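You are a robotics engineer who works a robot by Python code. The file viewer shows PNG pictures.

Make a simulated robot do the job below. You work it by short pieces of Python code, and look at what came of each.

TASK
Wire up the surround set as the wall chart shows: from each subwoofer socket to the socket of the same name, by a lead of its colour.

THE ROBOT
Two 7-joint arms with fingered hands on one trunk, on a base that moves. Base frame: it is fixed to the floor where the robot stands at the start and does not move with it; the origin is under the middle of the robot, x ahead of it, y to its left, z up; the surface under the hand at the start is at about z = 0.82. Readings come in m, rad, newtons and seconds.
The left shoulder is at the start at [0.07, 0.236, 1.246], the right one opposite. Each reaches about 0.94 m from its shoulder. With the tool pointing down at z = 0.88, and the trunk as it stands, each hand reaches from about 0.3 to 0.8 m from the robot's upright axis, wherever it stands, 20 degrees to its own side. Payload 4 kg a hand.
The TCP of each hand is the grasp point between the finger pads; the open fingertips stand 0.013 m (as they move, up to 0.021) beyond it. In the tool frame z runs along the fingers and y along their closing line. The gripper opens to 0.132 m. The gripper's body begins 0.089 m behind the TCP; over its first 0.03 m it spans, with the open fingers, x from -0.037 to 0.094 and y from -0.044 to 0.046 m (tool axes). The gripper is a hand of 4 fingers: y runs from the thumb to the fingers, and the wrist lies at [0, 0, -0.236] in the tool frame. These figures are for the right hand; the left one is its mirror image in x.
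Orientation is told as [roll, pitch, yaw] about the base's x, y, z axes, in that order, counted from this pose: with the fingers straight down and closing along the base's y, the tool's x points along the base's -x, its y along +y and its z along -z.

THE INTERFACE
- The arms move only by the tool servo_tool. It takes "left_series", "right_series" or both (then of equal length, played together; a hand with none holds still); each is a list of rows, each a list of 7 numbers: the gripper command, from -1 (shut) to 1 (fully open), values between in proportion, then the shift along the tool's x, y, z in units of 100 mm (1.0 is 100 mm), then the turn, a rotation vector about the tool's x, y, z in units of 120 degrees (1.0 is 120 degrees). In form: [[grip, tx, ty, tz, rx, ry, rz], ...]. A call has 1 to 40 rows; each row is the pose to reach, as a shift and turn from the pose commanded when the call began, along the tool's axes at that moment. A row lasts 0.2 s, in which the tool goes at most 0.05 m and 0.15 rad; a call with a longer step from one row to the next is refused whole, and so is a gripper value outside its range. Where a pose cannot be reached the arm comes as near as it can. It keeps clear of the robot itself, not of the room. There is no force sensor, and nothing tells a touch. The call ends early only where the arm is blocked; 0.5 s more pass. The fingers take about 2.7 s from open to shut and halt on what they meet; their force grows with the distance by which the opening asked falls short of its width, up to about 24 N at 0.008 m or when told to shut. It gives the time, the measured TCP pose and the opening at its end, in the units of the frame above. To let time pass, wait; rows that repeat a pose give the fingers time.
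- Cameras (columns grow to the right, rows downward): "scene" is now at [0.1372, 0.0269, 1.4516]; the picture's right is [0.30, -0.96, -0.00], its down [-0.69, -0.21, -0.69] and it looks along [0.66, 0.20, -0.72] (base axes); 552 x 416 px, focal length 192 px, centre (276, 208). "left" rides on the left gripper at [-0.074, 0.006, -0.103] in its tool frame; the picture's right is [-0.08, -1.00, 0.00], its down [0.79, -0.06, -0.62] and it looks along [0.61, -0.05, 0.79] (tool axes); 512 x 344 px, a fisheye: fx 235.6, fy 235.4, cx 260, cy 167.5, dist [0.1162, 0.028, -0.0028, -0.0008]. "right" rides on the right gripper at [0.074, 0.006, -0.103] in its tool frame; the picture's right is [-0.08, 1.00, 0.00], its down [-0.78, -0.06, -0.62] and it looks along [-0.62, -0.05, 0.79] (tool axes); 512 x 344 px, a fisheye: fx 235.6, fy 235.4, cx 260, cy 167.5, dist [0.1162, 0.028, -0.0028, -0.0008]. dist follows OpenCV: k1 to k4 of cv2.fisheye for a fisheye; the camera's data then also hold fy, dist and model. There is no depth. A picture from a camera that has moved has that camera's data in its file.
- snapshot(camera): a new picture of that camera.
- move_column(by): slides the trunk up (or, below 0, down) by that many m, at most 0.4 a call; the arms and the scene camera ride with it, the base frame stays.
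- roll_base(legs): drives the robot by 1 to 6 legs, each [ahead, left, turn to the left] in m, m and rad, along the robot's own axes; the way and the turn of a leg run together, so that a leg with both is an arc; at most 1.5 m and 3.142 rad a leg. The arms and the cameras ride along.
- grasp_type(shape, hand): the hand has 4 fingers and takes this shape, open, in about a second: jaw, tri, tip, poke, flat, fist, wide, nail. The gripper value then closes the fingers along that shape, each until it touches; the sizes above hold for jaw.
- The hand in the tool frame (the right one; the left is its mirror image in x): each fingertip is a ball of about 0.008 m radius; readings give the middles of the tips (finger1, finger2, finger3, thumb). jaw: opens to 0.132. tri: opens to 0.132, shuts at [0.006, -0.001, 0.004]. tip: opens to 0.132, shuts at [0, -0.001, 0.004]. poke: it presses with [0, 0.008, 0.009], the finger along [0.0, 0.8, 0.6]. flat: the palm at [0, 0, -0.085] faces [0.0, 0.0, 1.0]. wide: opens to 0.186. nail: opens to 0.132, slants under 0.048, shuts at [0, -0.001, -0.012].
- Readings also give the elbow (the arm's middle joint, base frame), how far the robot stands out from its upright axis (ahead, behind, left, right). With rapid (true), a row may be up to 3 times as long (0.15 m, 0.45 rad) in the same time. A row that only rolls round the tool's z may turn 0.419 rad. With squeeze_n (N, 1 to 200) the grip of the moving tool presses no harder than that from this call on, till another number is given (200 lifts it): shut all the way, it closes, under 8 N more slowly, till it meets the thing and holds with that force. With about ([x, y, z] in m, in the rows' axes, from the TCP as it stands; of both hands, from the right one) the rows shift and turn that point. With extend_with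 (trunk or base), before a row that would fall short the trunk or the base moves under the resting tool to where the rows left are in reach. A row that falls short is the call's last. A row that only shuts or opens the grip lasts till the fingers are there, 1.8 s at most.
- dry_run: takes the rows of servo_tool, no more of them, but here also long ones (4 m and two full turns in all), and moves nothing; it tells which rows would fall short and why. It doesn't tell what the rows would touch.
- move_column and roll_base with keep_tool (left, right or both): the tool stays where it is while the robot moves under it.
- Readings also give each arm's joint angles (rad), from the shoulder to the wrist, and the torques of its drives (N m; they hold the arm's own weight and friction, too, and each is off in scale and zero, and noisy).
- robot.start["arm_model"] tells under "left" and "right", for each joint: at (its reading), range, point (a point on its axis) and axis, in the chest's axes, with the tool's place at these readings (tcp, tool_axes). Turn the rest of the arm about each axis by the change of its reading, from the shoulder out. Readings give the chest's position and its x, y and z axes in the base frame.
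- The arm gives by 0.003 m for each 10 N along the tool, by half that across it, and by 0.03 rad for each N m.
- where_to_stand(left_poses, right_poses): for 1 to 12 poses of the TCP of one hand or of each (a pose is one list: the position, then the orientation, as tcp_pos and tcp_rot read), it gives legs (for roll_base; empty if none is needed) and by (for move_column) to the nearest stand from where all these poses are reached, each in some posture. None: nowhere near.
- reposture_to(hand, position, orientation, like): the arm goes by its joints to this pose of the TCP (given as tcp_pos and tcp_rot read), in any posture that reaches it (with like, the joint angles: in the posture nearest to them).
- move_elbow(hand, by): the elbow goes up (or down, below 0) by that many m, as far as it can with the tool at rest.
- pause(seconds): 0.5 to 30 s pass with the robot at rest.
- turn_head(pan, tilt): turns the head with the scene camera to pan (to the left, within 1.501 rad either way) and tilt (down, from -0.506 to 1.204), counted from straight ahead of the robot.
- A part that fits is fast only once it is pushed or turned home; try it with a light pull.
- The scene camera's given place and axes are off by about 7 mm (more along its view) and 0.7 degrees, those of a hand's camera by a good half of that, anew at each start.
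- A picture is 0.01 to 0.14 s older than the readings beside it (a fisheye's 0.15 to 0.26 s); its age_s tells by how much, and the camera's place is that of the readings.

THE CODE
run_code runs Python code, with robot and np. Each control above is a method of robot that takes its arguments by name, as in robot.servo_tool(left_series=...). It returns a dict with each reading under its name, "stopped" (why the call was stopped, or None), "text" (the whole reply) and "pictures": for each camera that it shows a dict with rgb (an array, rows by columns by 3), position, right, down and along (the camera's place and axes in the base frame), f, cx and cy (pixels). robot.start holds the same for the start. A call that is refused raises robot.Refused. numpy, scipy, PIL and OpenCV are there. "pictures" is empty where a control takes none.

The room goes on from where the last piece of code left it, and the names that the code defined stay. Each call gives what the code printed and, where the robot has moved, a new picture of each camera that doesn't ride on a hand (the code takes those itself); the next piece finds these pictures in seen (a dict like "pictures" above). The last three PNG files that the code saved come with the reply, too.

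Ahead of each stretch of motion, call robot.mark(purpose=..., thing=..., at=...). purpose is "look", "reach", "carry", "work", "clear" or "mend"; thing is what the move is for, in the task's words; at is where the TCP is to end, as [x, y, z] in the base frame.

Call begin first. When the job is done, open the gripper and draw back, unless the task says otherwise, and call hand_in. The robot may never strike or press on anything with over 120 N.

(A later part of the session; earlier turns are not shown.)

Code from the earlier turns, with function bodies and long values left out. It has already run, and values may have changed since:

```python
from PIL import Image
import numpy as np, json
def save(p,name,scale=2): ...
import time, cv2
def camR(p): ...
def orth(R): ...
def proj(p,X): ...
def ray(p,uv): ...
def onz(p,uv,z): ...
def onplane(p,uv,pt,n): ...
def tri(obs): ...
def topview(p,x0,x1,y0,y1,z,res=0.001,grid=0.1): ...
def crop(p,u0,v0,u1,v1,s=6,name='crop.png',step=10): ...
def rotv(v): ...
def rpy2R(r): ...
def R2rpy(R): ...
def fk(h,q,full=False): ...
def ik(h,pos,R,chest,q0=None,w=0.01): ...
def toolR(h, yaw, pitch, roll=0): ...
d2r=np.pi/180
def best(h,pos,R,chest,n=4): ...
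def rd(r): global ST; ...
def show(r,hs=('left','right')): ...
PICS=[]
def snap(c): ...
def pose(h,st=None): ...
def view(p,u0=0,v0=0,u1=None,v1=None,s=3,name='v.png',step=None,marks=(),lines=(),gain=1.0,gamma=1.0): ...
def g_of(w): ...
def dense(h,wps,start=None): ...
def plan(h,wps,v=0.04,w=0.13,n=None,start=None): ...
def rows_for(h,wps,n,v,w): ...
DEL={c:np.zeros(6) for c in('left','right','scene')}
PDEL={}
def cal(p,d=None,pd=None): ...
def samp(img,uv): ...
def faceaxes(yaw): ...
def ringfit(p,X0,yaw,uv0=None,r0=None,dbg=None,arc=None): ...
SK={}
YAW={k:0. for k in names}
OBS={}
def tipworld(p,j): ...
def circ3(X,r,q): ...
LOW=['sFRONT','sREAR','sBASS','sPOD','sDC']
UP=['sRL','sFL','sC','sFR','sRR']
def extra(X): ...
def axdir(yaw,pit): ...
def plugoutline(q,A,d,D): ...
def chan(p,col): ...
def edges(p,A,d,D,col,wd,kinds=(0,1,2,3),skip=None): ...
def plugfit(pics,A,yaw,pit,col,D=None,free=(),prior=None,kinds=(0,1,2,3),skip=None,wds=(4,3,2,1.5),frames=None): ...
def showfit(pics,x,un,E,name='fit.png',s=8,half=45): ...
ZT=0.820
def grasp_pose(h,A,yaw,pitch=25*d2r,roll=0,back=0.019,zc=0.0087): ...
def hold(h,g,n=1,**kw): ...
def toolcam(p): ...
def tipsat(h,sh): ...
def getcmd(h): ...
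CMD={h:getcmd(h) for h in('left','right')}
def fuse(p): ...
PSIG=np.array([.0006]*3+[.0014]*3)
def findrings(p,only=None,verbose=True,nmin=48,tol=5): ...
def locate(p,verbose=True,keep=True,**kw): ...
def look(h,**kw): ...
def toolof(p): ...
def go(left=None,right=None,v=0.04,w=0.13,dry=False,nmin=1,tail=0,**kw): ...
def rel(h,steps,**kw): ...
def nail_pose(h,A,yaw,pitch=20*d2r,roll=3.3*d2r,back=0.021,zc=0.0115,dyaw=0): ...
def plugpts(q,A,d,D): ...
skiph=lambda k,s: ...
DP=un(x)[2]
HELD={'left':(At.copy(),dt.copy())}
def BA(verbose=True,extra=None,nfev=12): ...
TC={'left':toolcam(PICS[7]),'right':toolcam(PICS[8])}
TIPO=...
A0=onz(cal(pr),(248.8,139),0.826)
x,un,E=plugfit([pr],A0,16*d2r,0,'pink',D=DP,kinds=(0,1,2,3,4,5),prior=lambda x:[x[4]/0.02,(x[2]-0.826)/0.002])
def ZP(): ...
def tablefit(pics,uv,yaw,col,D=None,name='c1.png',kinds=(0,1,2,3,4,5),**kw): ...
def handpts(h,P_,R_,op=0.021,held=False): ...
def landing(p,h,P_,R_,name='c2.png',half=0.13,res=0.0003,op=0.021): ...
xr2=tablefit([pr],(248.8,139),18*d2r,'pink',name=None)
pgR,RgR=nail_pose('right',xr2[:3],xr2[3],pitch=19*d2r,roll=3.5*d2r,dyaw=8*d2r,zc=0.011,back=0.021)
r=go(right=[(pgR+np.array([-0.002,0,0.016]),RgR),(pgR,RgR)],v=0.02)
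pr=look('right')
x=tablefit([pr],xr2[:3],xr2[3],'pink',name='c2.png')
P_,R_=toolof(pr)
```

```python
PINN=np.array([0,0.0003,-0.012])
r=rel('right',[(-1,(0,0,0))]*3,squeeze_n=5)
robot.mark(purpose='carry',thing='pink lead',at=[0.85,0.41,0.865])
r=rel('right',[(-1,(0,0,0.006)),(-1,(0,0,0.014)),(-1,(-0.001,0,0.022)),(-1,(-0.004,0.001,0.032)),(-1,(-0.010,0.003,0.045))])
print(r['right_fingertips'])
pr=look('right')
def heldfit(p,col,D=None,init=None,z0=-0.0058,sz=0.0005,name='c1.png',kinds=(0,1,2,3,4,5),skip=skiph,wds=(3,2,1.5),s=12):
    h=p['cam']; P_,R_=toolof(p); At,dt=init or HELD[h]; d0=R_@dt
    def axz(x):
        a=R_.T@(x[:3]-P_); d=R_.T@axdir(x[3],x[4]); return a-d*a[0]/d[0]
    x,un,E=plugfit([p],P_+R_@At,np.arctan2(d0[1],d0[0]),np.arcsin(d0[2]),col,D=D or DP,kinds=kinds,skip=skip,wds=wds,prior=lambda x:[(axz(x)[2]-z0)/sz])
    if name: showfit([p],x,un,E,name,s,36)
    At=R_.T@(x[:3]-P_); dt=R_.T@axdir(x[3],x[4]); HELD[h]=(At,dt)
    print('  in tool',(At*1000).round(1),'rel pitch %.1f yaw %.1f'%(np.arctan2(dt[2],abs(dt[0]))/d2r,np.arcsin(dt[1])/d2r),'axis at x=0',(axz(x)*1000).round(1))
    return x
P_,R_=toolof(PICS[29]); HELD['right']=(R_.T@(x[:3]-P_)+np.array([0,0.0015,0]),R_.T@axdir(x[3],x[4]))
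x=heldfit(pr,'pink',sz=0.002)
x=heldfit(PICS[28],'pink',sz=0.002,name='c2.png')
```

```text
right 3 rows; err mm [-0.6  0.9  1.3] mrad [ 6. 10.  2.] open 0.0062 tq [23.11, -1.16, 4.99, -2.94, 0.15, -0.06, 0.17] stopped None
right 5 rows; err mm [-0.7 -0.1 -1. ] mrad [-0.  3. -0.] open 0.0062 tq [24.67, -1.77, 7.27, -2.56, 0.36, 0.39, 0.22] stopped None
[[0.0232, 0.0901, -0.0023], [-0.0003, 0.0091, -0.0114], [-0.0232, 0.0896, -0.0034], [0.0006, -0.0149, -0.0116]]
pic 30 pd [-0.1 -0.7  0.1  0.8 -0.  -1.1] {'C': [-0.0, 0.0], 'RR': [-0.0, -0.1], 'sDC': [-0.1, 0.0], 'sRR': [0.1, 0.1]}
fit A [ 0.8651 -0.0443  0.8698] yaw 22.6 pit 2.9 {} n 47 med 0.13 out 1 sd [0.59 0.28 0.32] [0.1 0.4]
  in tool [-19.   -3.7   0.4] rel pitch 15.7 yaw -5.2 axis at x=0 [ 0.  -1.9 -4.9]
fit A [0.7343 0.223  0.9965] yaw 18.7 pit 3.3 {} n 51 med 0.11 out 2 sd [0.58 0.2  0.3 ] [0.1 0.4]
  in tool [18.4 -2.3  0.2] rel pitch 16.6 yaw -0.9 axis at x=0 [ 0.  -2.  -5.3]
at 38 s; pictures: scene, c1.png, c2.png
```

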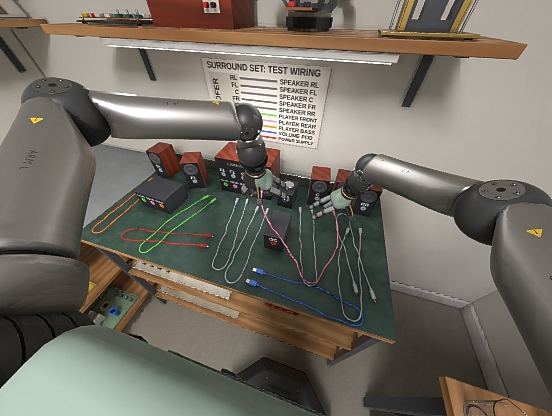

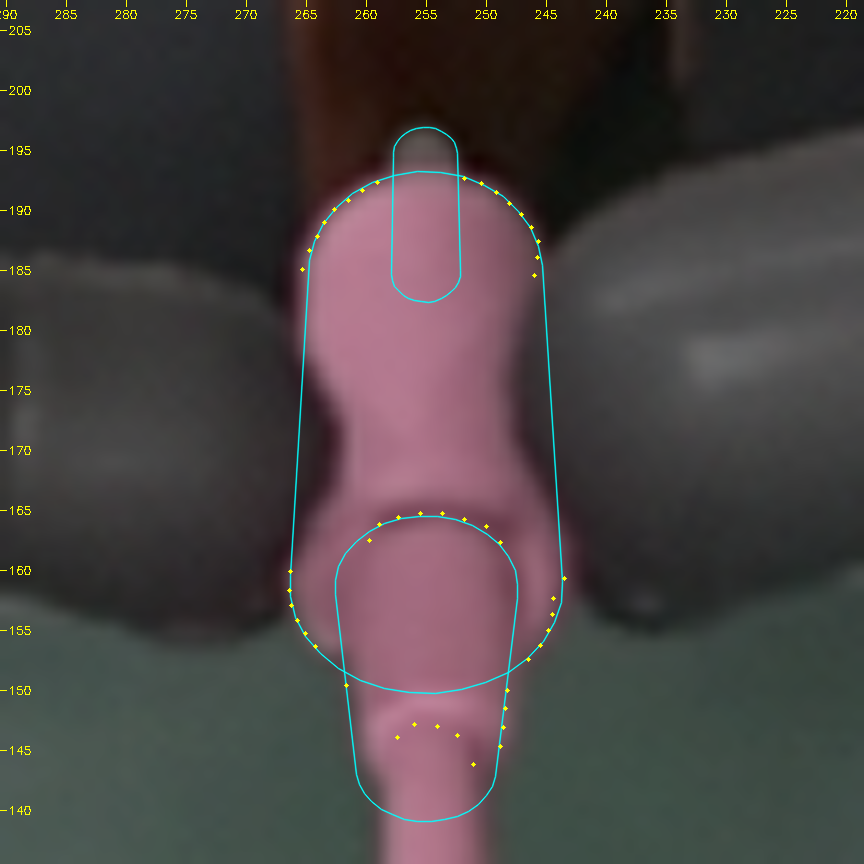

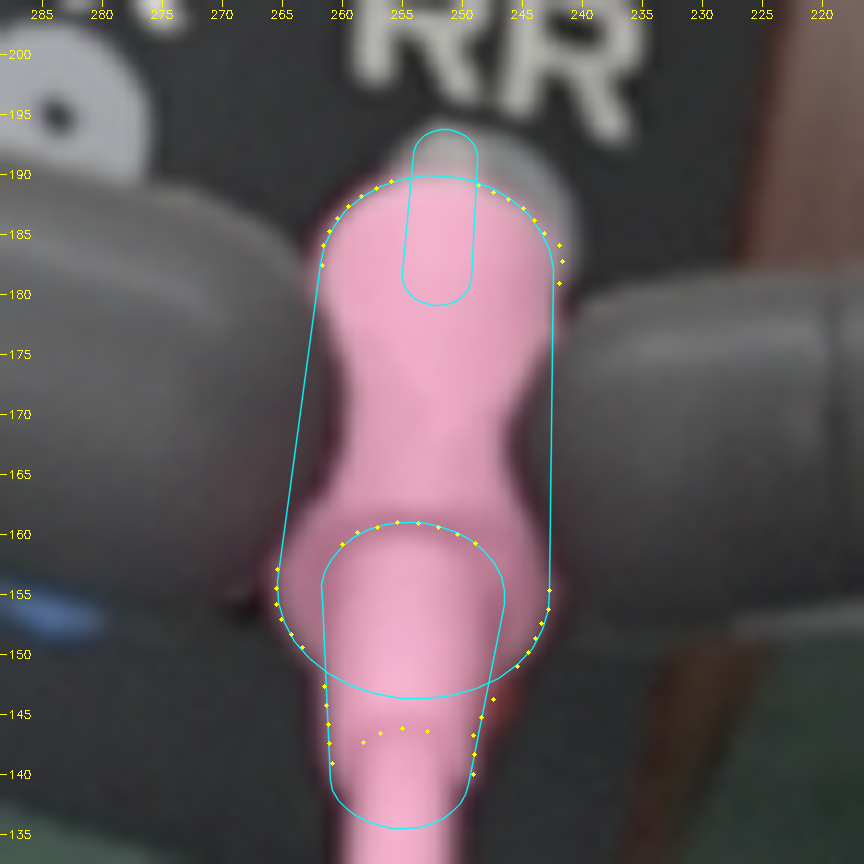

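```python
ps=snap('scene'); view(ps,240,180,400,340,8,'c1.png')
RLc=toolR('left',0*d2r,18*d2r,-8*d2r); RRc=toolR('right',10*d2r,17*d2r,3*d2r)
wl=[((0.60,0.36,1.12),RLc)]; wr=[((0.80,-0.03,0.95),CMD['right'][1]),((0.66,-0.04,1.12),RRc)]
go(left=wl,right=wr,dry=True)
for cy in (0.33,0.38):
    print(cy)
    for k,h,pos,yw,pt,rl in (('sREAR','right',(0.85,0.413,0.86),5,16,3),('green2','right',(0.78,0.485,0.82),-8,19,3),('sFRONT','right',(0.85,0.463,0.86),5,16,3),('pREAR','left',(0.63,0.73,0.86),-5,17,-30),('g2a','left',(0.79,0.277,0.82),-5,19,-3),('orange','left',(0.80,0.88,0.82),-8,19,-3),('RL','left',(0.86,0.84,0.86),25,17,-10),('RR','right',(0.885,-0.176,0.86),8,16,3),('C','right',(0.885,0.02,0.86),12,16,25)):
        bad,m,q=best(h,np.array(pos),toolR(h,yw*d2r,pt*d2r,rl*d2r),np.array([0.104,cy,1.245])); print('  ',k,h,'--' if bad else round(-m,2),q.round(2))
```

```text
10 rows; every row is in reach
left fingertips at the last pose, as now bent (base frame): [[0.577, 0.27, 1.129], [0.596, 0.352, 1.132], [0.62, 0.271, 1.143], [0.596, 0.375, 1.13]]
right fingertips at the last pose, as now bent (base frame): [[0.622, 0.044, 1.121], [0.655, -0.033, 1.131], [0.665, 0.051, 1.134], [0.659, -0.056, 1.13]]
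0.33
   sREAR right -- [ 1.13 -0.35 -0.34  0.37 -0.33 -1.23 -0.84]
   green2 right -- [ 0.99 -0.39 -0.69  0.54 -0.51 -1.24 -0.17]
   sFRONT right -- [ 1.15 -0.4  -0.4   0.34 -0.35 -1.17 -0.75]
   pREAR left 0.51 [ 1.06  1.33 -1.32  1.56 -0.95  0.35  0.24]
   g2a left 0.29 [ 0.94 -0.11 -0.66  0.83 -1.03 -1.16 -0.02]
   orange left 0.37 [ 1.4   0.67 -2.    0.41 -0.86  0.54 -0.12]
   RL left 0.47 [ 1.02  0.41  0.3   0.51 -0.45 -1.26 -1.16]
   RR right -- [ 1.45  0.43 -2.57  0.22 -0.49  0.91  0.45]
   C right -- [ 1.42  0.31 -2.51  0.24 -0.15  1.15  0.88]
0.38
   sREAR right 0.18 [ 1.12 -0.22 -0.41  0.47 -0.73 -1.21 -0.51]
   green2 right 0.15 [ 1.03 -0.25 -0.78  0.65 -0.92 -1.16  0.22]
   sFRONT right -- [ 1.13 -0.35 -0.34  0.37 -0.33 -1.23 -0.84]
   pREAR left 0.53 [ 1.    1.3  -1.25  1.68 -0.93  0.25  0.35]
   g2a left 0.18 [ 1.03 -0.22 -0.75  0.65 -0.93 -1.08 -0.03]
   orange left 0.47 [ 1.35  0.77 -1.63  0.66 -1.    0.19 -0.18]
   RL left 0.55 [ 0.99  0.41  0.14  0.58 -0.81 -1.21 -0.7 ]
   RR right -- [ 1.43  0.49 -2.57  0.2  -0.43  0.92  0.43]
   C right -- [ 1.4   0.38 -2.54  0.21 -0.06  1.18  0.9 ]
at 38 s; pictures: scene, c1.png
```

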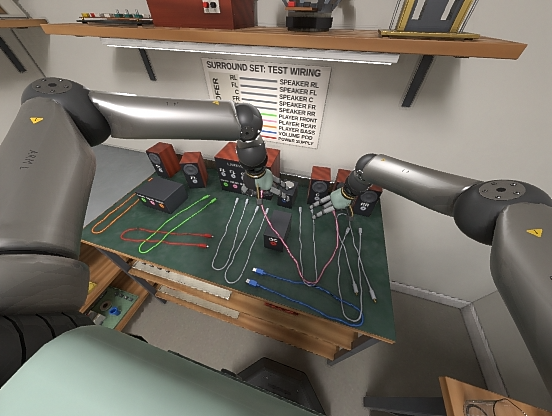

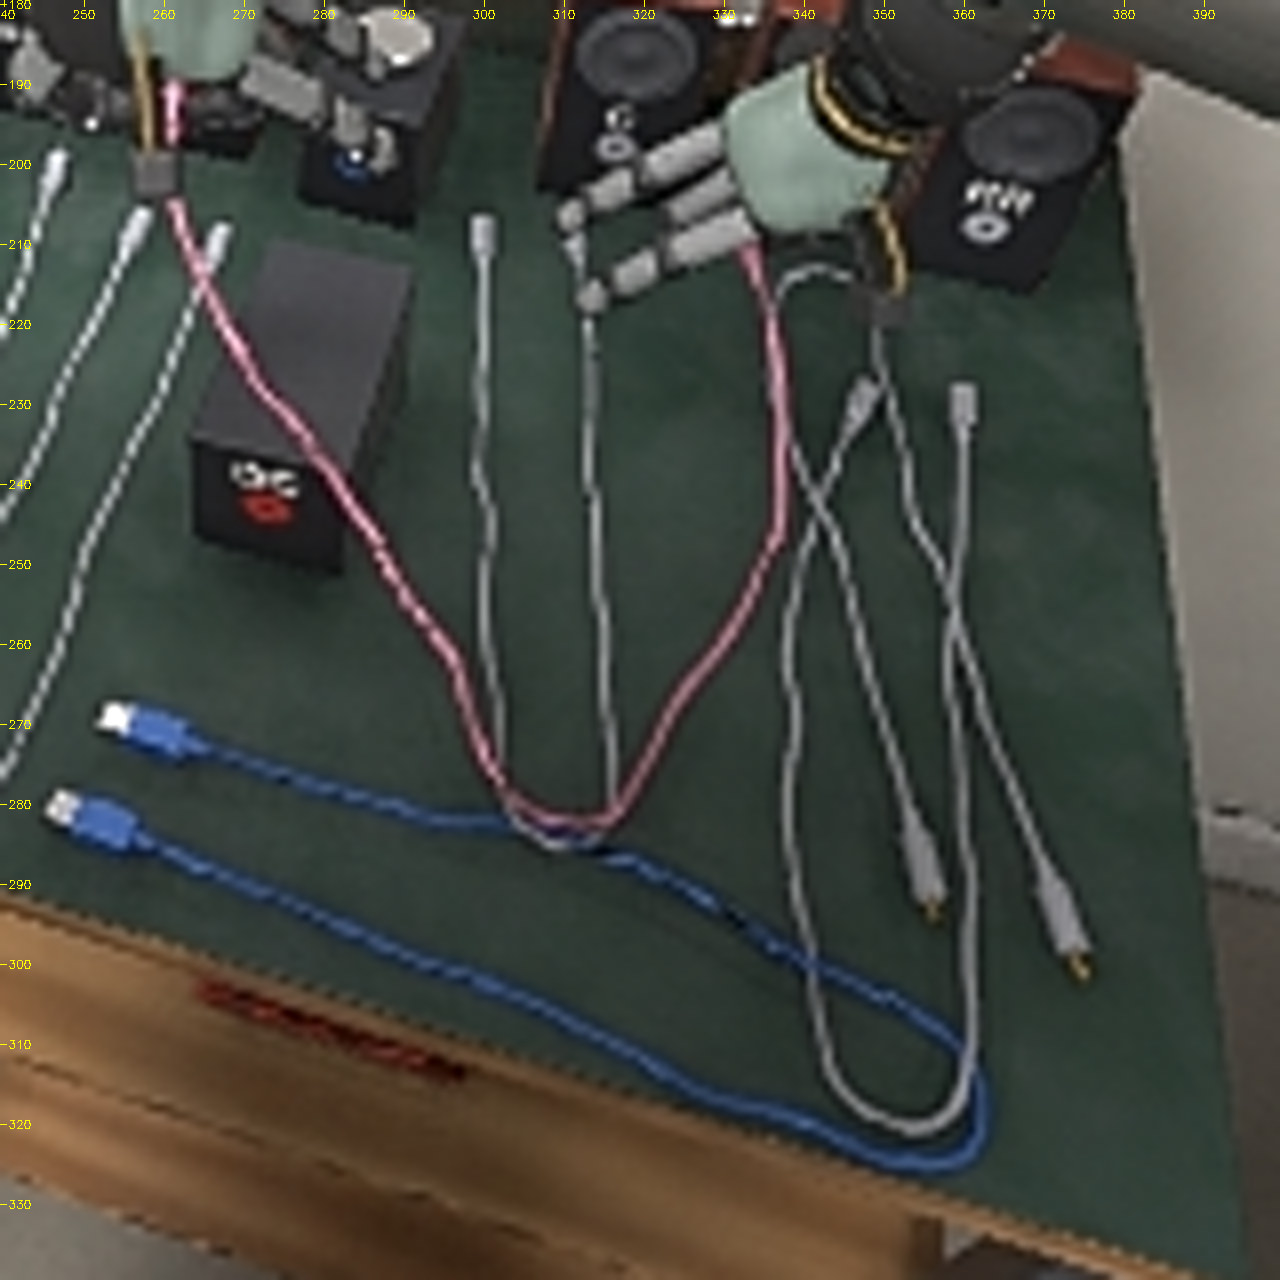

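```python
for nm,a,b in (('up L',(430,762),(386,815)),('up R',(1055,965),(1057,1040)),('low L',(497,843),(466,884)),('low R',(1005,1012),(1003,1075)),('top L',(292,660),(222,715)),('top R',(1174,912),(1187,1025)),('leg foot L',(517,870),(492,908)),('left bench',(312,408),(272,427))):
    print(nm,tri([(cal(PICS[0]),np.array(a)/3-0.33),(cal(PICS[3]),np.array(b)/3-0.33)]))
q=cal(PICS[1])
for z in (0.1,0.2): print(z,[onz(q,uv,z).round(3).tolist() for uv in ((271,138),(276,103),(305,80),(351,84),(370,115),(362,138))])
print([onz(q,uv,0.3).round(3).tolist() for uv in ((146,70),(163,180),(170,205))])
Image.fromarray(topview(cal(PICS[3]),-0.1,1.05,0.3,1.3,0.82,0.001,0.1)).save('top.png')
for cx,cy in ((0.14,0.36),(0.15,0.38),(0.15,0.42)):
    print(cx,cy)
    for k,h,pos,yw,pt,rl in (('sREAR','right',(0.85,0.413,0.86),5,16,3),('green2','right',(0.78,0.485,0.82),-8,19,3),('sFRONT','right',(0.85,0.463,0.86),5,16,3),('pREAR','left',(0.63,0.73,0.86),-5,17,-30),('g2a','left',(0.79,0.277,0.82),-5,19,-3),('g1b','left',(0.82,0.34,0.82),0,19,-3),('orange','left',(0.80,0.88,0.82),-8,19,-3),('RL','left',(0.86,0.84,0.86),25,17,-10)):
        bad,m,q=best(h,np.array(pos),toolR(h,yw*d2r,pt*d2r,rl*d2r),np.array([cx+0.004,cy,1.245])); print('  ',k,h,'--' if bad else round(-m,2),q.round(2))
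```

```text
up L (array([0.44049317, 0.81061694, 0.57417696]), [array([0.3, 0.2]), array([-0.4, -0.2])])
up R (array([ 0.48008824, -0.260548  ,  0.44674762]), [array([0.5, 0.1]), array([-0.6, -0.1])])
low L (array([0.46446664, 0.90481857, 0.13583643]), [array([-0.2, -0.1]), array([0.2, 0.1])])
low R (array([ 0.46912946, -0.25216282,  0.15133589]), [array([0.3, 0.1]), array([-0.4, -0.1])])
top L (array([0.42798654, 0.88669831, 0.83000405]), [array([-0.1, -0.1]), array([0.1, 0.1])])
top R (array([ 0.43185044, -0.26423444,  0.83832202]), [array([-0., -0.]), array([0., 0.])])
leg foot L (array([ 0.47300054,  0.95074411, -0.08190289]), [array([0., 0.]), array([-0., -0.])])
left bench (array([1.01837591, 1.51514818, 0.83847062]), [array([-0., -0.]), array([0., 0.])])
0.1 [[-0.139, 0.254, 0.1], [0.086, 0.251, 0.1], [0.231, 0.115, 0.1], [0.242, -0.14, 0.1], [0.076, -0.311, 0.1], [-0.083, -0.313, 0.1]]
0.2 [[-0.08, 0.265, 0.2], [0.126, 0.262, 0.2], [0.259, 0.138, 0.2], [0.269, -0.096, 0.2], [0.117, -0.254, 0.2], [-0.029, -0.256, 0.2]]
[[0.29, 0.863, 0.3], [-0.354, 0.879, 0.3], [-0.57, 0.872, 0.3]]
0.14 0.36
   sREAR right 0.21 [ 1.07 -0.19 -0.53  0.63 -1.05 -1.2  -0.1 ]
   green2 right 0.15 [ 0.95 -0.26 -0.79  0.8  -1.04 -1.26  0.38]
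   sFRONT right 0.1 [ 1.1  -0.3  -0.51  0.51 -0.8  -1.22 -0.3 ]
   pREAR left 0.54 [ 0.74  1.41 -1.01  1.77 -0.92  0.26  0.32]
   g2a left 0.24 [ 0.82 -0.16 -0.6   0.99 -1.05 -1.31  0.01]
   g1b left 0.31 [ 0.81 -0.09 -0.5   1.01 -1.02 -1.34 -0.06]
   orange left 0.47 [ 1.31  0.95 -1.58  0.91 -0.99  0.12 -0.15]
   RL left 0.43 [ 1.43  0.77 -1.65  0.78 -1.04  0.07  0.5 ]
0.15 0.38
   sREAR right 0.32 [ 1.52 -0.08 -1.84  0.79 -1.12 -0.02  0.82]
   green2 right 0.21 [ 1.41 -0.2  -1.79  0.9  -1.17 -0.3   1.24]
   sFRONT right 0.16 [ 1.09 -0.24 -0.57  0.59 -1.03 -1.19 -0.07]
   pREAR left 0.56 [ 0.64  1.41 -0.92  1.84 -0.91  0.21  0.36]
   g2a left 0.22 [ 0.84 -0.18 -0.65  0.97 -1.06 -1.3   0.07]
   g1b left 0.29 [ 0.81 -0.11 -0.53  1.01 -1.02 -1.35 -0.02]
   orange left 0.48 [ 1.29  0.99 -1.55  1.05 -0.99  0.06 -0.08]
   RL left 0.43 [ 1.43  0.82 -1.65  0.93 -1.03  0.02  0.59]
0.15 0.42
   sREAR right 0.38 [ 1.55  0.04 -1.88  0.94 -1.08 -0.01  0.86]
   green2 right 0.32 [ 1.47 -0.08 -1.87  1.08 -1.13 -0.26  1.32]
   sFRONT right 0.29 [ 1.52 -0.12 -1.86  0.75 -1.11  0.    0.83]
   pREAR left 0.56 [ 0.68  1.37 -0.96  1.92 -0.9   0.13  0.44]
   g2a left 0.15 [ 0.96 -0.25 -0.81  0.8  -1.04 -1.16  0.17]
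   g1b left 0.24 [ 0.92 -0.16 -0.69  0.86 -1.03 -1.22  0.12]
   orange left 0.48 [ 1.29  0.99 -1.54  1.16 -0.99 -0.01  0.02]
   RL left 0.43 [ 1.44  0.81 -1.65  1.04 -1.04 -0.04  0.69]
at 38 s; pictures: top.png
```

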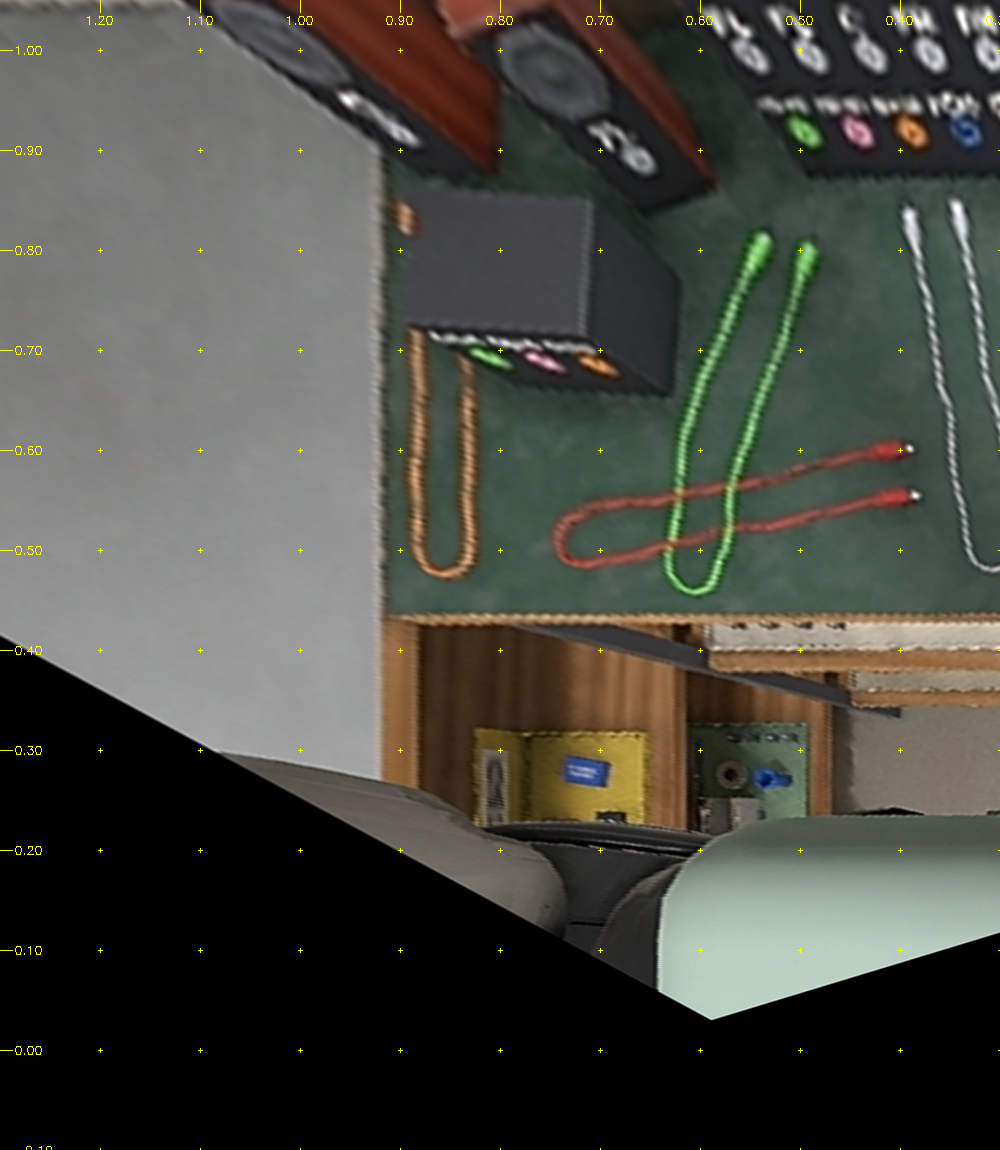

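```python
RLc=toolR('left',0*d2r,18*d2r,-12*d2r)
wl=[((0.56,0.33,1.12),RLc)]; wr=[((0.79,-0.03,0.95),CMD['right'][1]),((0.63,-0.07,1.12),RRc)]
r=go(left=wl,right=wr,dry=True)
if 'every row' in r['text']:
    r=go(left=wl,right=wr)
    ps=snap('scene'); view(ps,140,120,420,340,5,'c1.png')
    pl=look('left'); pr=look('right'); heldfit(pl,'pink',name='c2.png',s=8); heldfit(pr,'pink',name='c3.png',s=8)
```

```text
11 rows; every row is in reach
left fingertips at the last pose, as now bent (base frame): [[0.537, 0.241, 1.135], [0.556, 0.323, 1.133], [0.581, 0.243, 1.149], [0.556, 0.346, 1.129]]
right fingertips at the last pose, as now bent (base frame): [[0.592, 0.014, 1.121], [0.625, -0.062, 1.131], [0.635, 0.021, 1.134], [0.629, -0.086, 1.13]]
left 11 rows; err mm [-2.1  0.3  1.3] mrad [-3. -1.  6.] open 0.0052 tq [13.81, -7.05, 8.23, -3.64, 0.9, -0.05, -0.16] stopped None
right 11 rows; err mm [ 0.2  0.  -1.1] mrad [1. 3. 4.] open 0.0045 tq [16.67, -2.11, 9.01, -3.41, -0.01, 0.16, 0.22] stopped None
pic 33 pd [-0.6  0.2  0.5  0.6 -0.1  0.4] {'DC': [-0.3, -0.4], 'FL': [0.2, 0.1], 'POD': [-0.2, -0.1], 'sDC': [0.2, 0.2]}
pic 34 pd [-0.2 -0.   0.   0.7  0.4 -0.7] {'C': [0.0, -0.1], 'FR': [-0.0, -0.0], 'POD': [0.1, 0.1], 'RR': [-0.1, -0.1], 'sDC': [0.0, 0.1], 'sRR': [-0.0, 0.0]}
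fit A [0.5754 0.3354 1.1279] yaw 2.9 pit 6.1 {} n 52 med 0.23 out 4 sd [0.49 0.07 0.25] [0.1 0.4]
  in tool [18.9 -2.4 -1.1] rel pitch 11.5 yaw -1.2 axis at x=0 [ 0.  -2.1 -5. ]
fit A [ 0.6477 -0.0706  1.1252] yaw 5.5 pit 5.0 {} n 48 med 0.23 out 3 sd [0.51 0.1  0.28] [0.2 0.4]
  in tool [-19.   -3.4  -0.7] rel pitch 11.6 yaw -4.4 axis at x=0 [ 0.  -1.9 -4.6]
at 42 s; pictures: scene, c1.png, c2.png, c3.png
```

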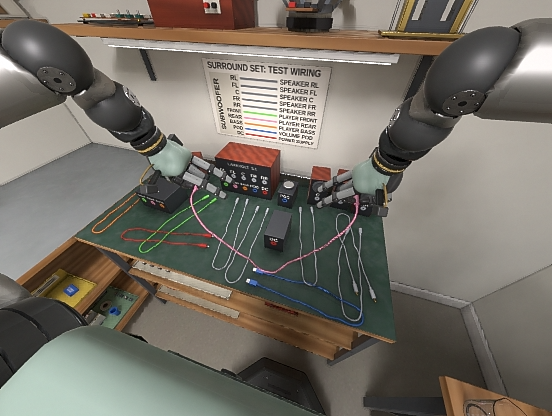

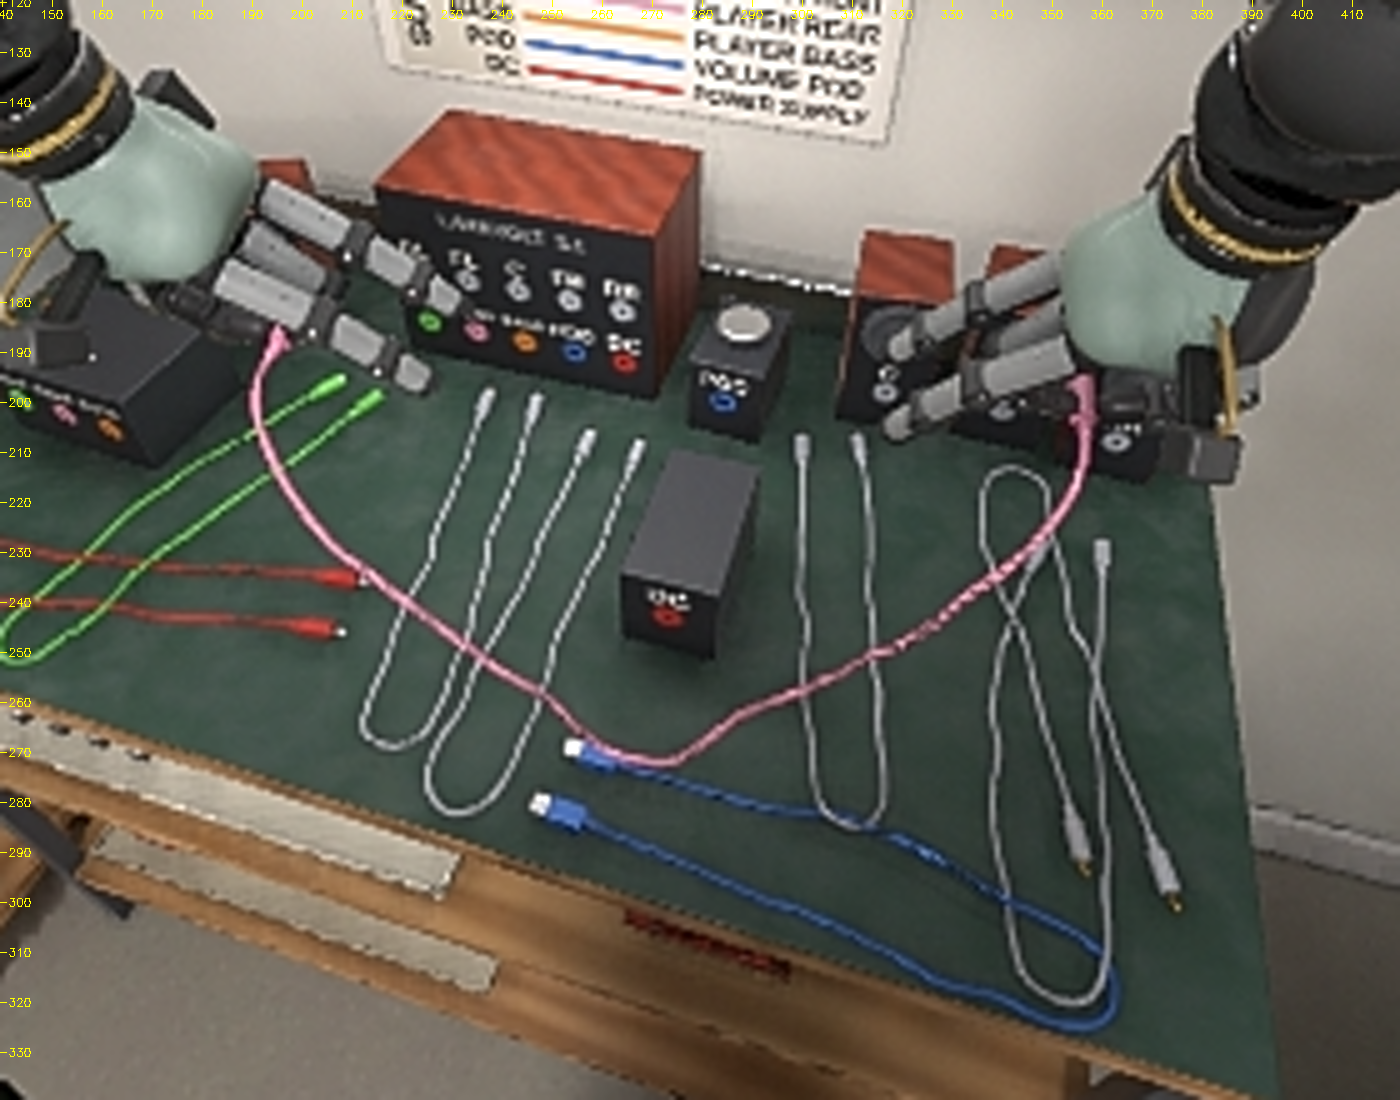

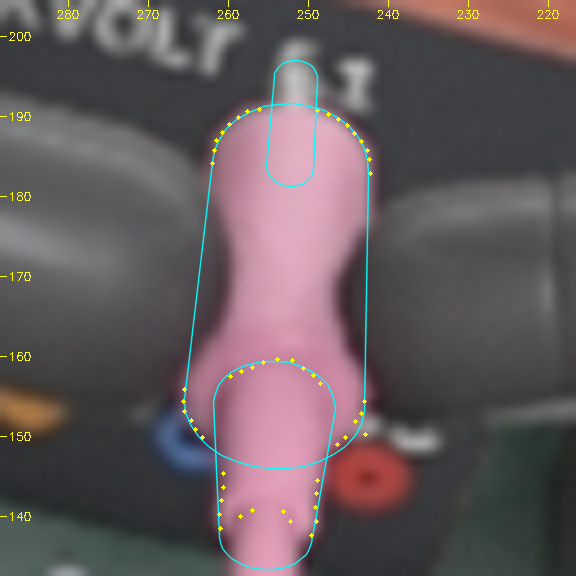

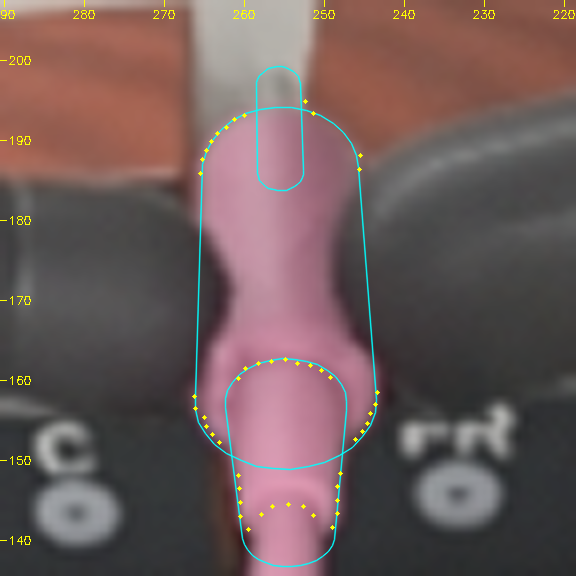

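```python
r=rd(robot.roll_base(legs=[[0.04,0.39,0.0]])); show(r)
CMD={h:getcmd(h) for h in('left','right')}
ps=snap('scene'); view(ps,150,110,430,340,5,'c1.png')
pl=look('left'); pr=look('right'); heldfit(pl,'pink',name=None); heldfit(pr,'pink',name=None)
view(pl,s=3,name='left.png'); view(pr,s=3,name='right.png')
```

```text
t 44.8 stopped None base [0.1363, 0.4022, 0.004] chest [0.141, 0.4024, 1.2466]
left pos [0.5975, 0.73, 1.1224] rot [0.222, 0.306, -3.065] open 0.0052 
   q [2.489, 1.319, -2.005, 2.204, -1.449, 0.326, 0.962] elbow [0.2837, 0.963, 1.3288] 
   tips [[-0.0236, 0.0902, -0.0039], [0.0005, 0.0088, -0.0108], [0.0228, 0.0905, -0.0032], [0.0002, -0.0148, -0.0123]] 
   tq [14.55, -6.73, 8.06, -3.14, 1.01, -0.06, -0.11]
right pos [0.668, 0.3306, 1.1202] rot [0.056, -0.294, 0.163] open 0.0052 
   q [2.246, 0.473, -1.868, 1.946, -1.232, 0.291, 1.332] elbow [0.4658, 0.032, 1.4417] 
   tips [[0.0231, 0.0909, -0.0028], [0.0003, 0.0098, -0.0101], [-0.0235, 0.091, -0.0035], [-0.0003, -0.0142, -0.012]] 
   tq [17.24, -1.23, 9.08, -2.89, 0.02, 0.05, 0.2]
left cmd [0.5971 0.7304 1.1215] [ 0.2186  0.3079 -3.0651] res 0.0012 meas [0.5975, 0.73, 1.1224] [0.222, 0.306, -3.065] 1.3
right cmd [0.6686 0.3304 1.1188] [ 0.0545 -0.2926  0.1629] res 0.0008 meas [0.668, 0.3306, 1.1202] [0.056, -0.294, 0.163] 0.7
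pic 36 pd [-0.3 -0.   0.1 -0.3  0.2 -0.8] {'FL': [0.3, 0.0], 'sFL': [-0.2, 0.0], 'sFRONT': [-0.0, -0.1], 'sRL': [-0.2, -0.0]}
pic 37 pd [-0.6 -0.5 -0.5  0.1  2.3 -1. ] {'C': [0.0, -0.1], 'FL': [0.3, -0.1], 'POD': [0.0, -0.0], 'sDC': [0.0, 0.0], 'sFL': [-0.1, -0.1], 'sFR': [-0.1, -0.2], 'sFRONT': [-0.1, -0.1], 'sPOD': [0.0, 0.1], 'sREAR': [0.1, 0.1], 'sRL': [-0.1, 0.1], 'sRR': [-0.1, -0.0]}
fit A [0.614  0.7329 1.1271] yaw 0.7 pit 3.8 {} n 53 med 0.31 out 12 sd [0.55 0.09 0.29] [0.2 0.4]
  in tool [18.2 -1.5  0.2] rel pitch 14.2 yaw 0.5 axis at x=0 [ 0.  -1.7 -4.4]
fit A [0.6855 0.3299 1.1264] yaw 5.2 pit 4.4 {} n 50 med 0.11 out 3 sd [0.44 0.08 0.24] [0.1 0.3]
  in tool [-19.   -3.2  -1.2] rel pitch 12.1 yaw -4.8 axis at x=0 [ 0.  -1.6 -5.3]
at 45 s; pictures: scene, c1.png, left.png, right.png
```

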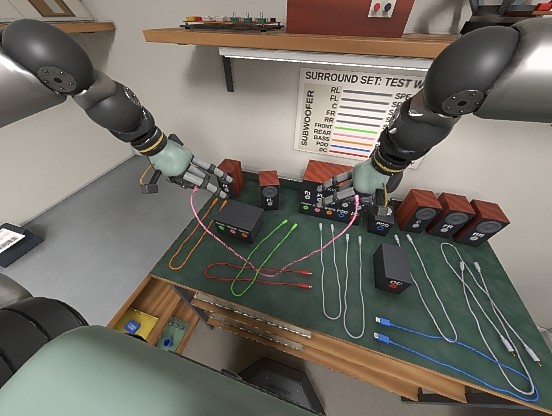

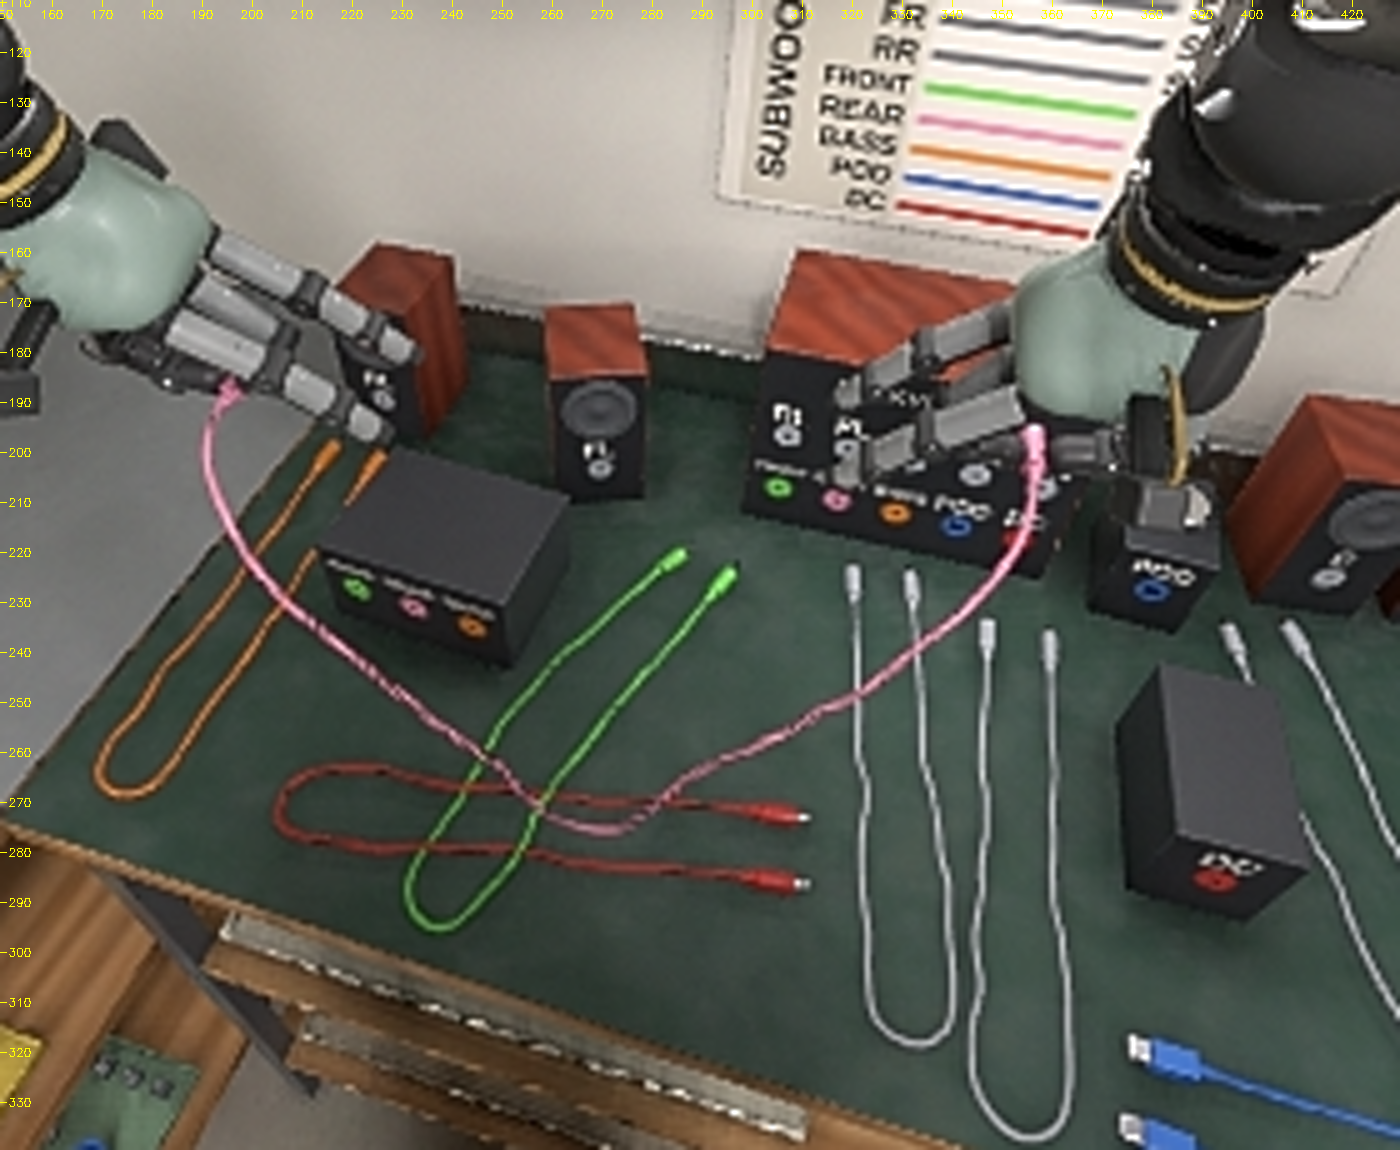

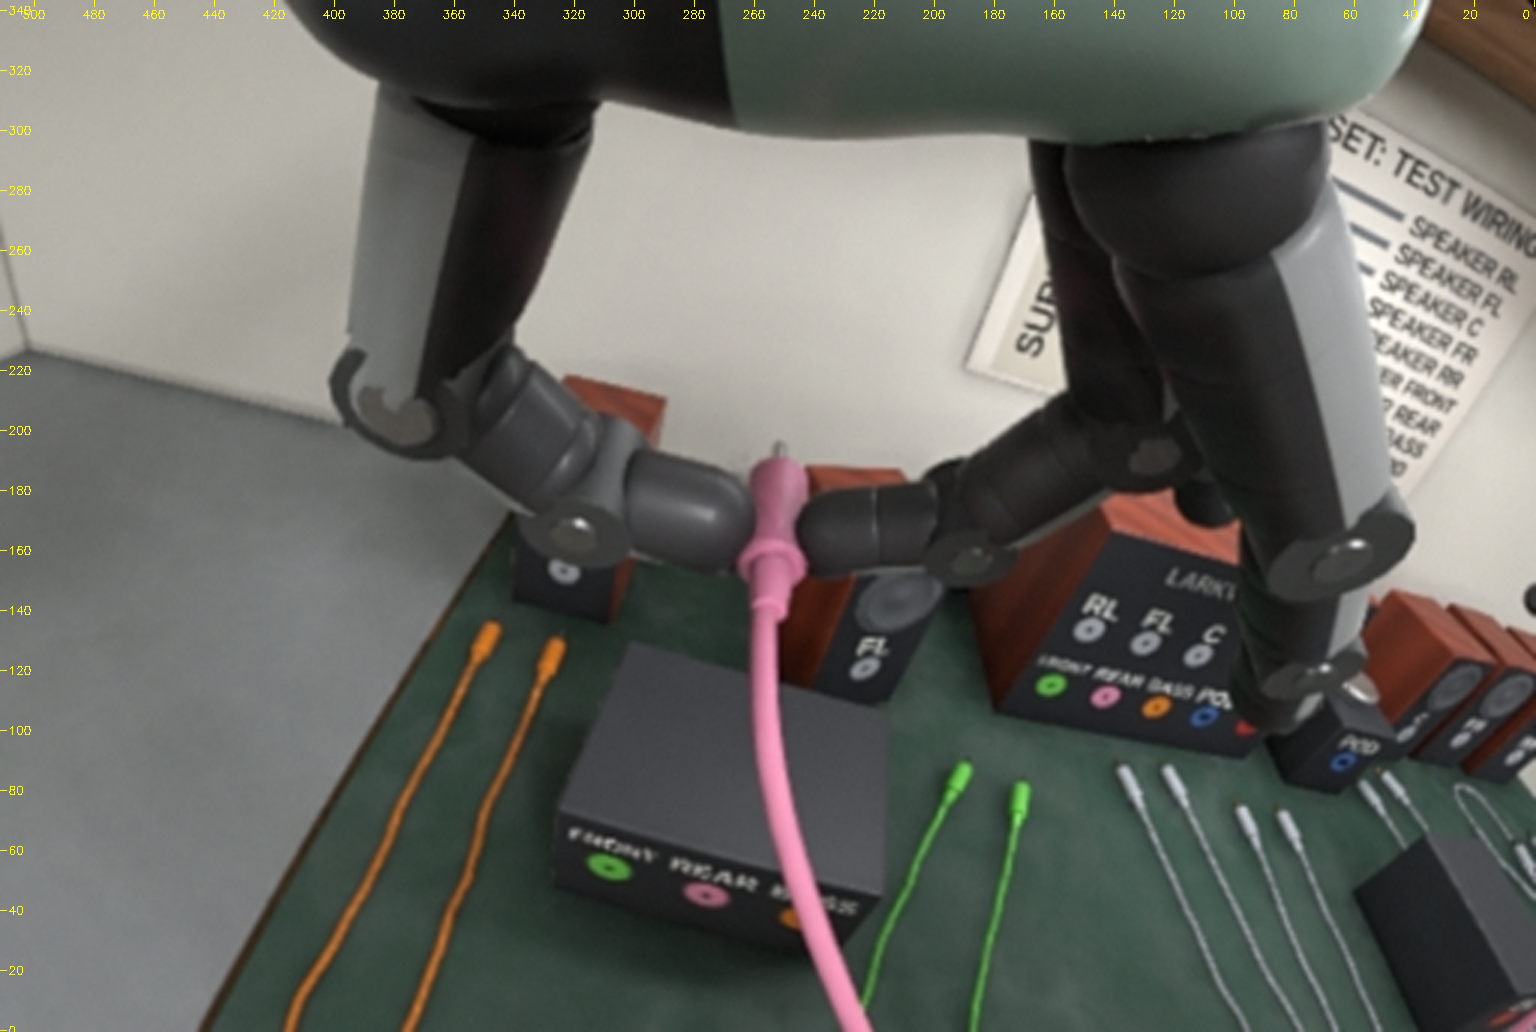

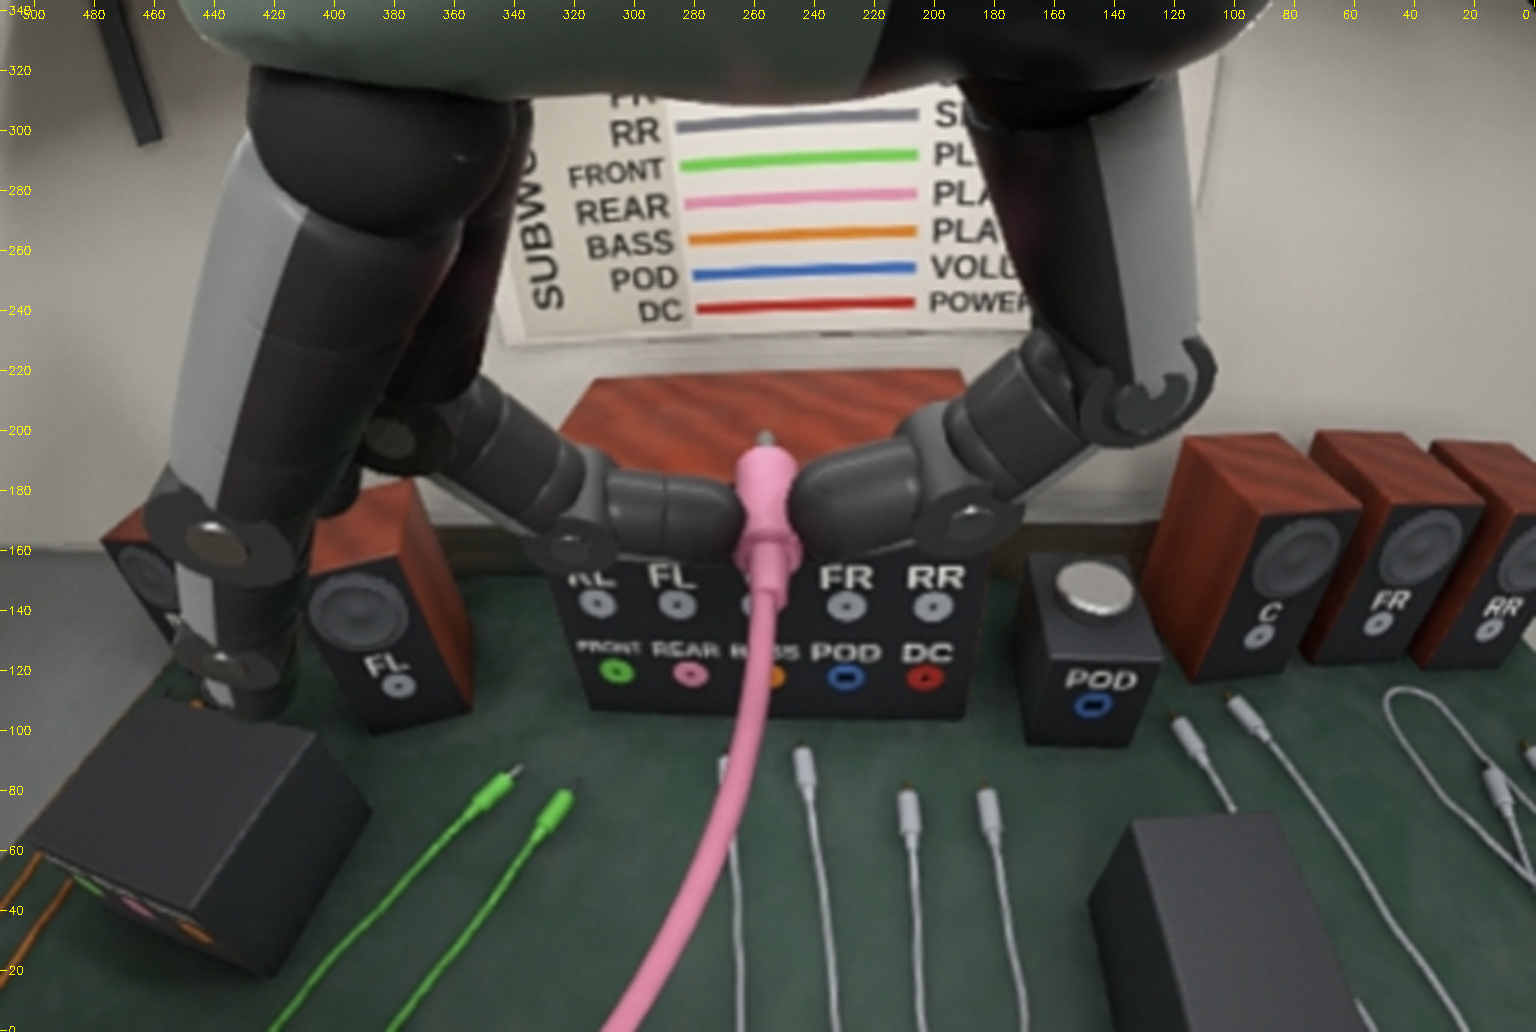

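```python
print(ps['id'],pl['id'],pr['id'])
new={35:{'pFRONT':(220.9,227.1),'pREAR':(232.3,230.7),'pBASS':(244.1,234.5),'RL':(225.9,189.1),'FL':(269.5,202.9),'DC':(392.5,285.5),'sFRONT':(305.2,206.9),'sREAR':(316.8,209.3),'sBASS':(328.7,211.8),'sPOD':(340.9,214.5),'POD':(379.7,227.3),'C':(415,225)},
0:{'pFRONT':(158.5,185.6),'pREAR':(167.2,188.3),'pBASS':(175.7,190.8),'RL':(172.2,159.8)},
36:{'pFRONT':(308.2,54.5),'pREAR':(276.2,45.2),'RL':(323.5,153.5)},37:{'pBASS':(446.2,33.2),'pREAR':(465.5,41.2),'pFRONT':(482.2,48.2)}}
for k in ('pFRONT','pREAR','pBASS','RL'):
    SK[k]=tri([(cal(PICS[i]),c[k]) for i,c in new.items() if k in c])[0]; YAW[k]=-4*d2r if k!='RL' else 15*d2r
for i,c in new.items():
    for k,uv in c.items(): OBS[(i,k)]=(np.array(uv),0.5)
for k in ('pFRONT','pREAR'): OBS[(36,k)]=(ringfit(PICS[36],SK[k],YAW[k],uv0=new[36][k])[0],0.25)
def extra(X):
    r=[]
    for row in (LOW,UP,['pFRONT','pREAR','pBASS']):
        for a,b,c in zip(row[:-2],row[1:-1],row[2:]): r+=list((X[a]-2*X[b]+X[c])/0.0002)
    for a,b in zip(LOW,UP): r+=list((X[a]-X[b])[:2]/0.0002)
    r+=[(X[UP[0]][2]-X[UP[4]][2])/0.0002]
    low=[k for k in X if k not in UP and not k.startswith('_')]
    zm=np.mean([X[k][2] for k in low]); r+=[(X[k][2]-zm)/0.0004 for k in low]
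    return np.array(r)
BA(1,extra)
ql,qr=cal(pl),cal(pr); ZC=SK['sBASS'][2]-0.045
def oz(q,uv,z=None): return onz(q,uv,ZC if z is None else z).round(4)
print('player bottom',oz(ql,(327.2,48.8)),oz(qr,(420.5,17.8)),oz(qr,(387.8,72.8)))
for a,b in (((217.2,45.2),(448.2,41.2)),((215.2,106.2),(406.2,99.2)),((325.8,74.2),(504.8,62.5))): print('player top',tri([(ql,a),(qr,b)]))
for nm,q,a,b in (('FL',qr,(387.5,98.2),(353.5,106.5)),('RL',ql,(340.8,143.5),(308.5,135.5)),('sub',qr,(314.2,106.8),(190.2,103.8)),('pod',qr,(169.2,95.5),(135.2,94.8))):
    A,B=oz(q,a),oz(q,b); print(nm,A,B,'yaw',(np.arctan2(-(A-B)[0],(A-B)[1])/d2r).round(1))
v=SK['pFRONT']-SK['pBASS']; print('player yaw',np.arctan2(-v[0],v[1])/d2r,np.linalg.norm(v)/2)
v=SK['sFRONT']-SK['sDC']; print('sub yaw',np.arctan2(-v[0],v[1])/d2r)
Image.fromarray(topview(ql,0.6,1.0,0.3,1.0,0.825,0.0005,0.05)).save('top.png')
```

```text
35 36 37
cost 71.6 obs 316 it 2
left [ 5.1  2.  -4.6  4.1  6.3 -2.7] +- [0.5 0.5 1.1 1.3 1.1 0.8]
right [ 0.6 -1.3 -3.9 -5.9 -2.4 -1.8] +- [0.5 0.5 1.2 1.4 1.1 1.1]
scene [ 5.6 -0.4 -1.5  7.6 15.1 -4.5] +- [2.8 3.7 1.9 4.4 3.2 2.2]
C [0.906  0.0235 0.8643] +- [0.9 0.5 0.7]
DC [0.6167 0.1396 0.8643] +- [1.1 0.7 0.8]
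FL [0.8465 0.6166 0.8645] +- [1.  0.6 0.8]
FR [ 0.9154 -0.0802  0.8643] +- [1.  0.6 0.8]
POD [0.8492 0.1603 0.8643] +- [0.9 0.5 0.7]
RL [0.8736 0.8404 0.8643] +- [1.9 1.3 0.8]
RR [ 0.9044 -0.1767  0.8643] +- [1.1 0.6 0.8]
pBASS [0.6563 0.6547 0.8644] +- [1.1 0.9 0.8]
pFRONT [0.6625 0.7547 0.8644] +- [1.1 0.7 0.8]
pREAR [0.6594 0.7047 0.8644] +- [1.  0.7 0.8]
sDC [0.8725 0.2621 0.8644] +- [0.9 0.5 0.7]
sFRONT [0.872  0.4624 0.8643] +- [0.9 0.6 0.8]
player bottom [0.6681 0.7834 0.8193] [0.6557 0.629  0.8193] [0.7728 0.6207 0.8193]
player top (array([0.65573548, 0.6270014 , 0.90379441]), [array([0. , 0.2]), array([ 0. , -0.2])])
player top (array([0.77218205, 0.61804463, 0.90388925]), [array([ 0. , -0.3]), array([0. , 0.3])])
player top (array([0.66311359, 0.78300068, 0.9035007 ]), [array([ 0.2, -1.6]), array([-0.2,  1.3])])
FL [0.8347 0.6542 0.8193] [0.8665 0.5816 0.8193] yaw 23.7
RL [0.8763 0.8794 0.8193] [0.8771 0.8027 0.8193] yaw 0.6
sub [0.8749 0.4911 0.8193] [0.8764 0.232  0.8193] yaw 0.3
pod [0.8551 0.1927 0.8193] [0.8517 0.1242 0.8193] yaw -2.8
player yaw -3.552392896154466 0.050087046899321426
sub yaw 0.1304647531715204
at 45 s; pictures: top.png
```

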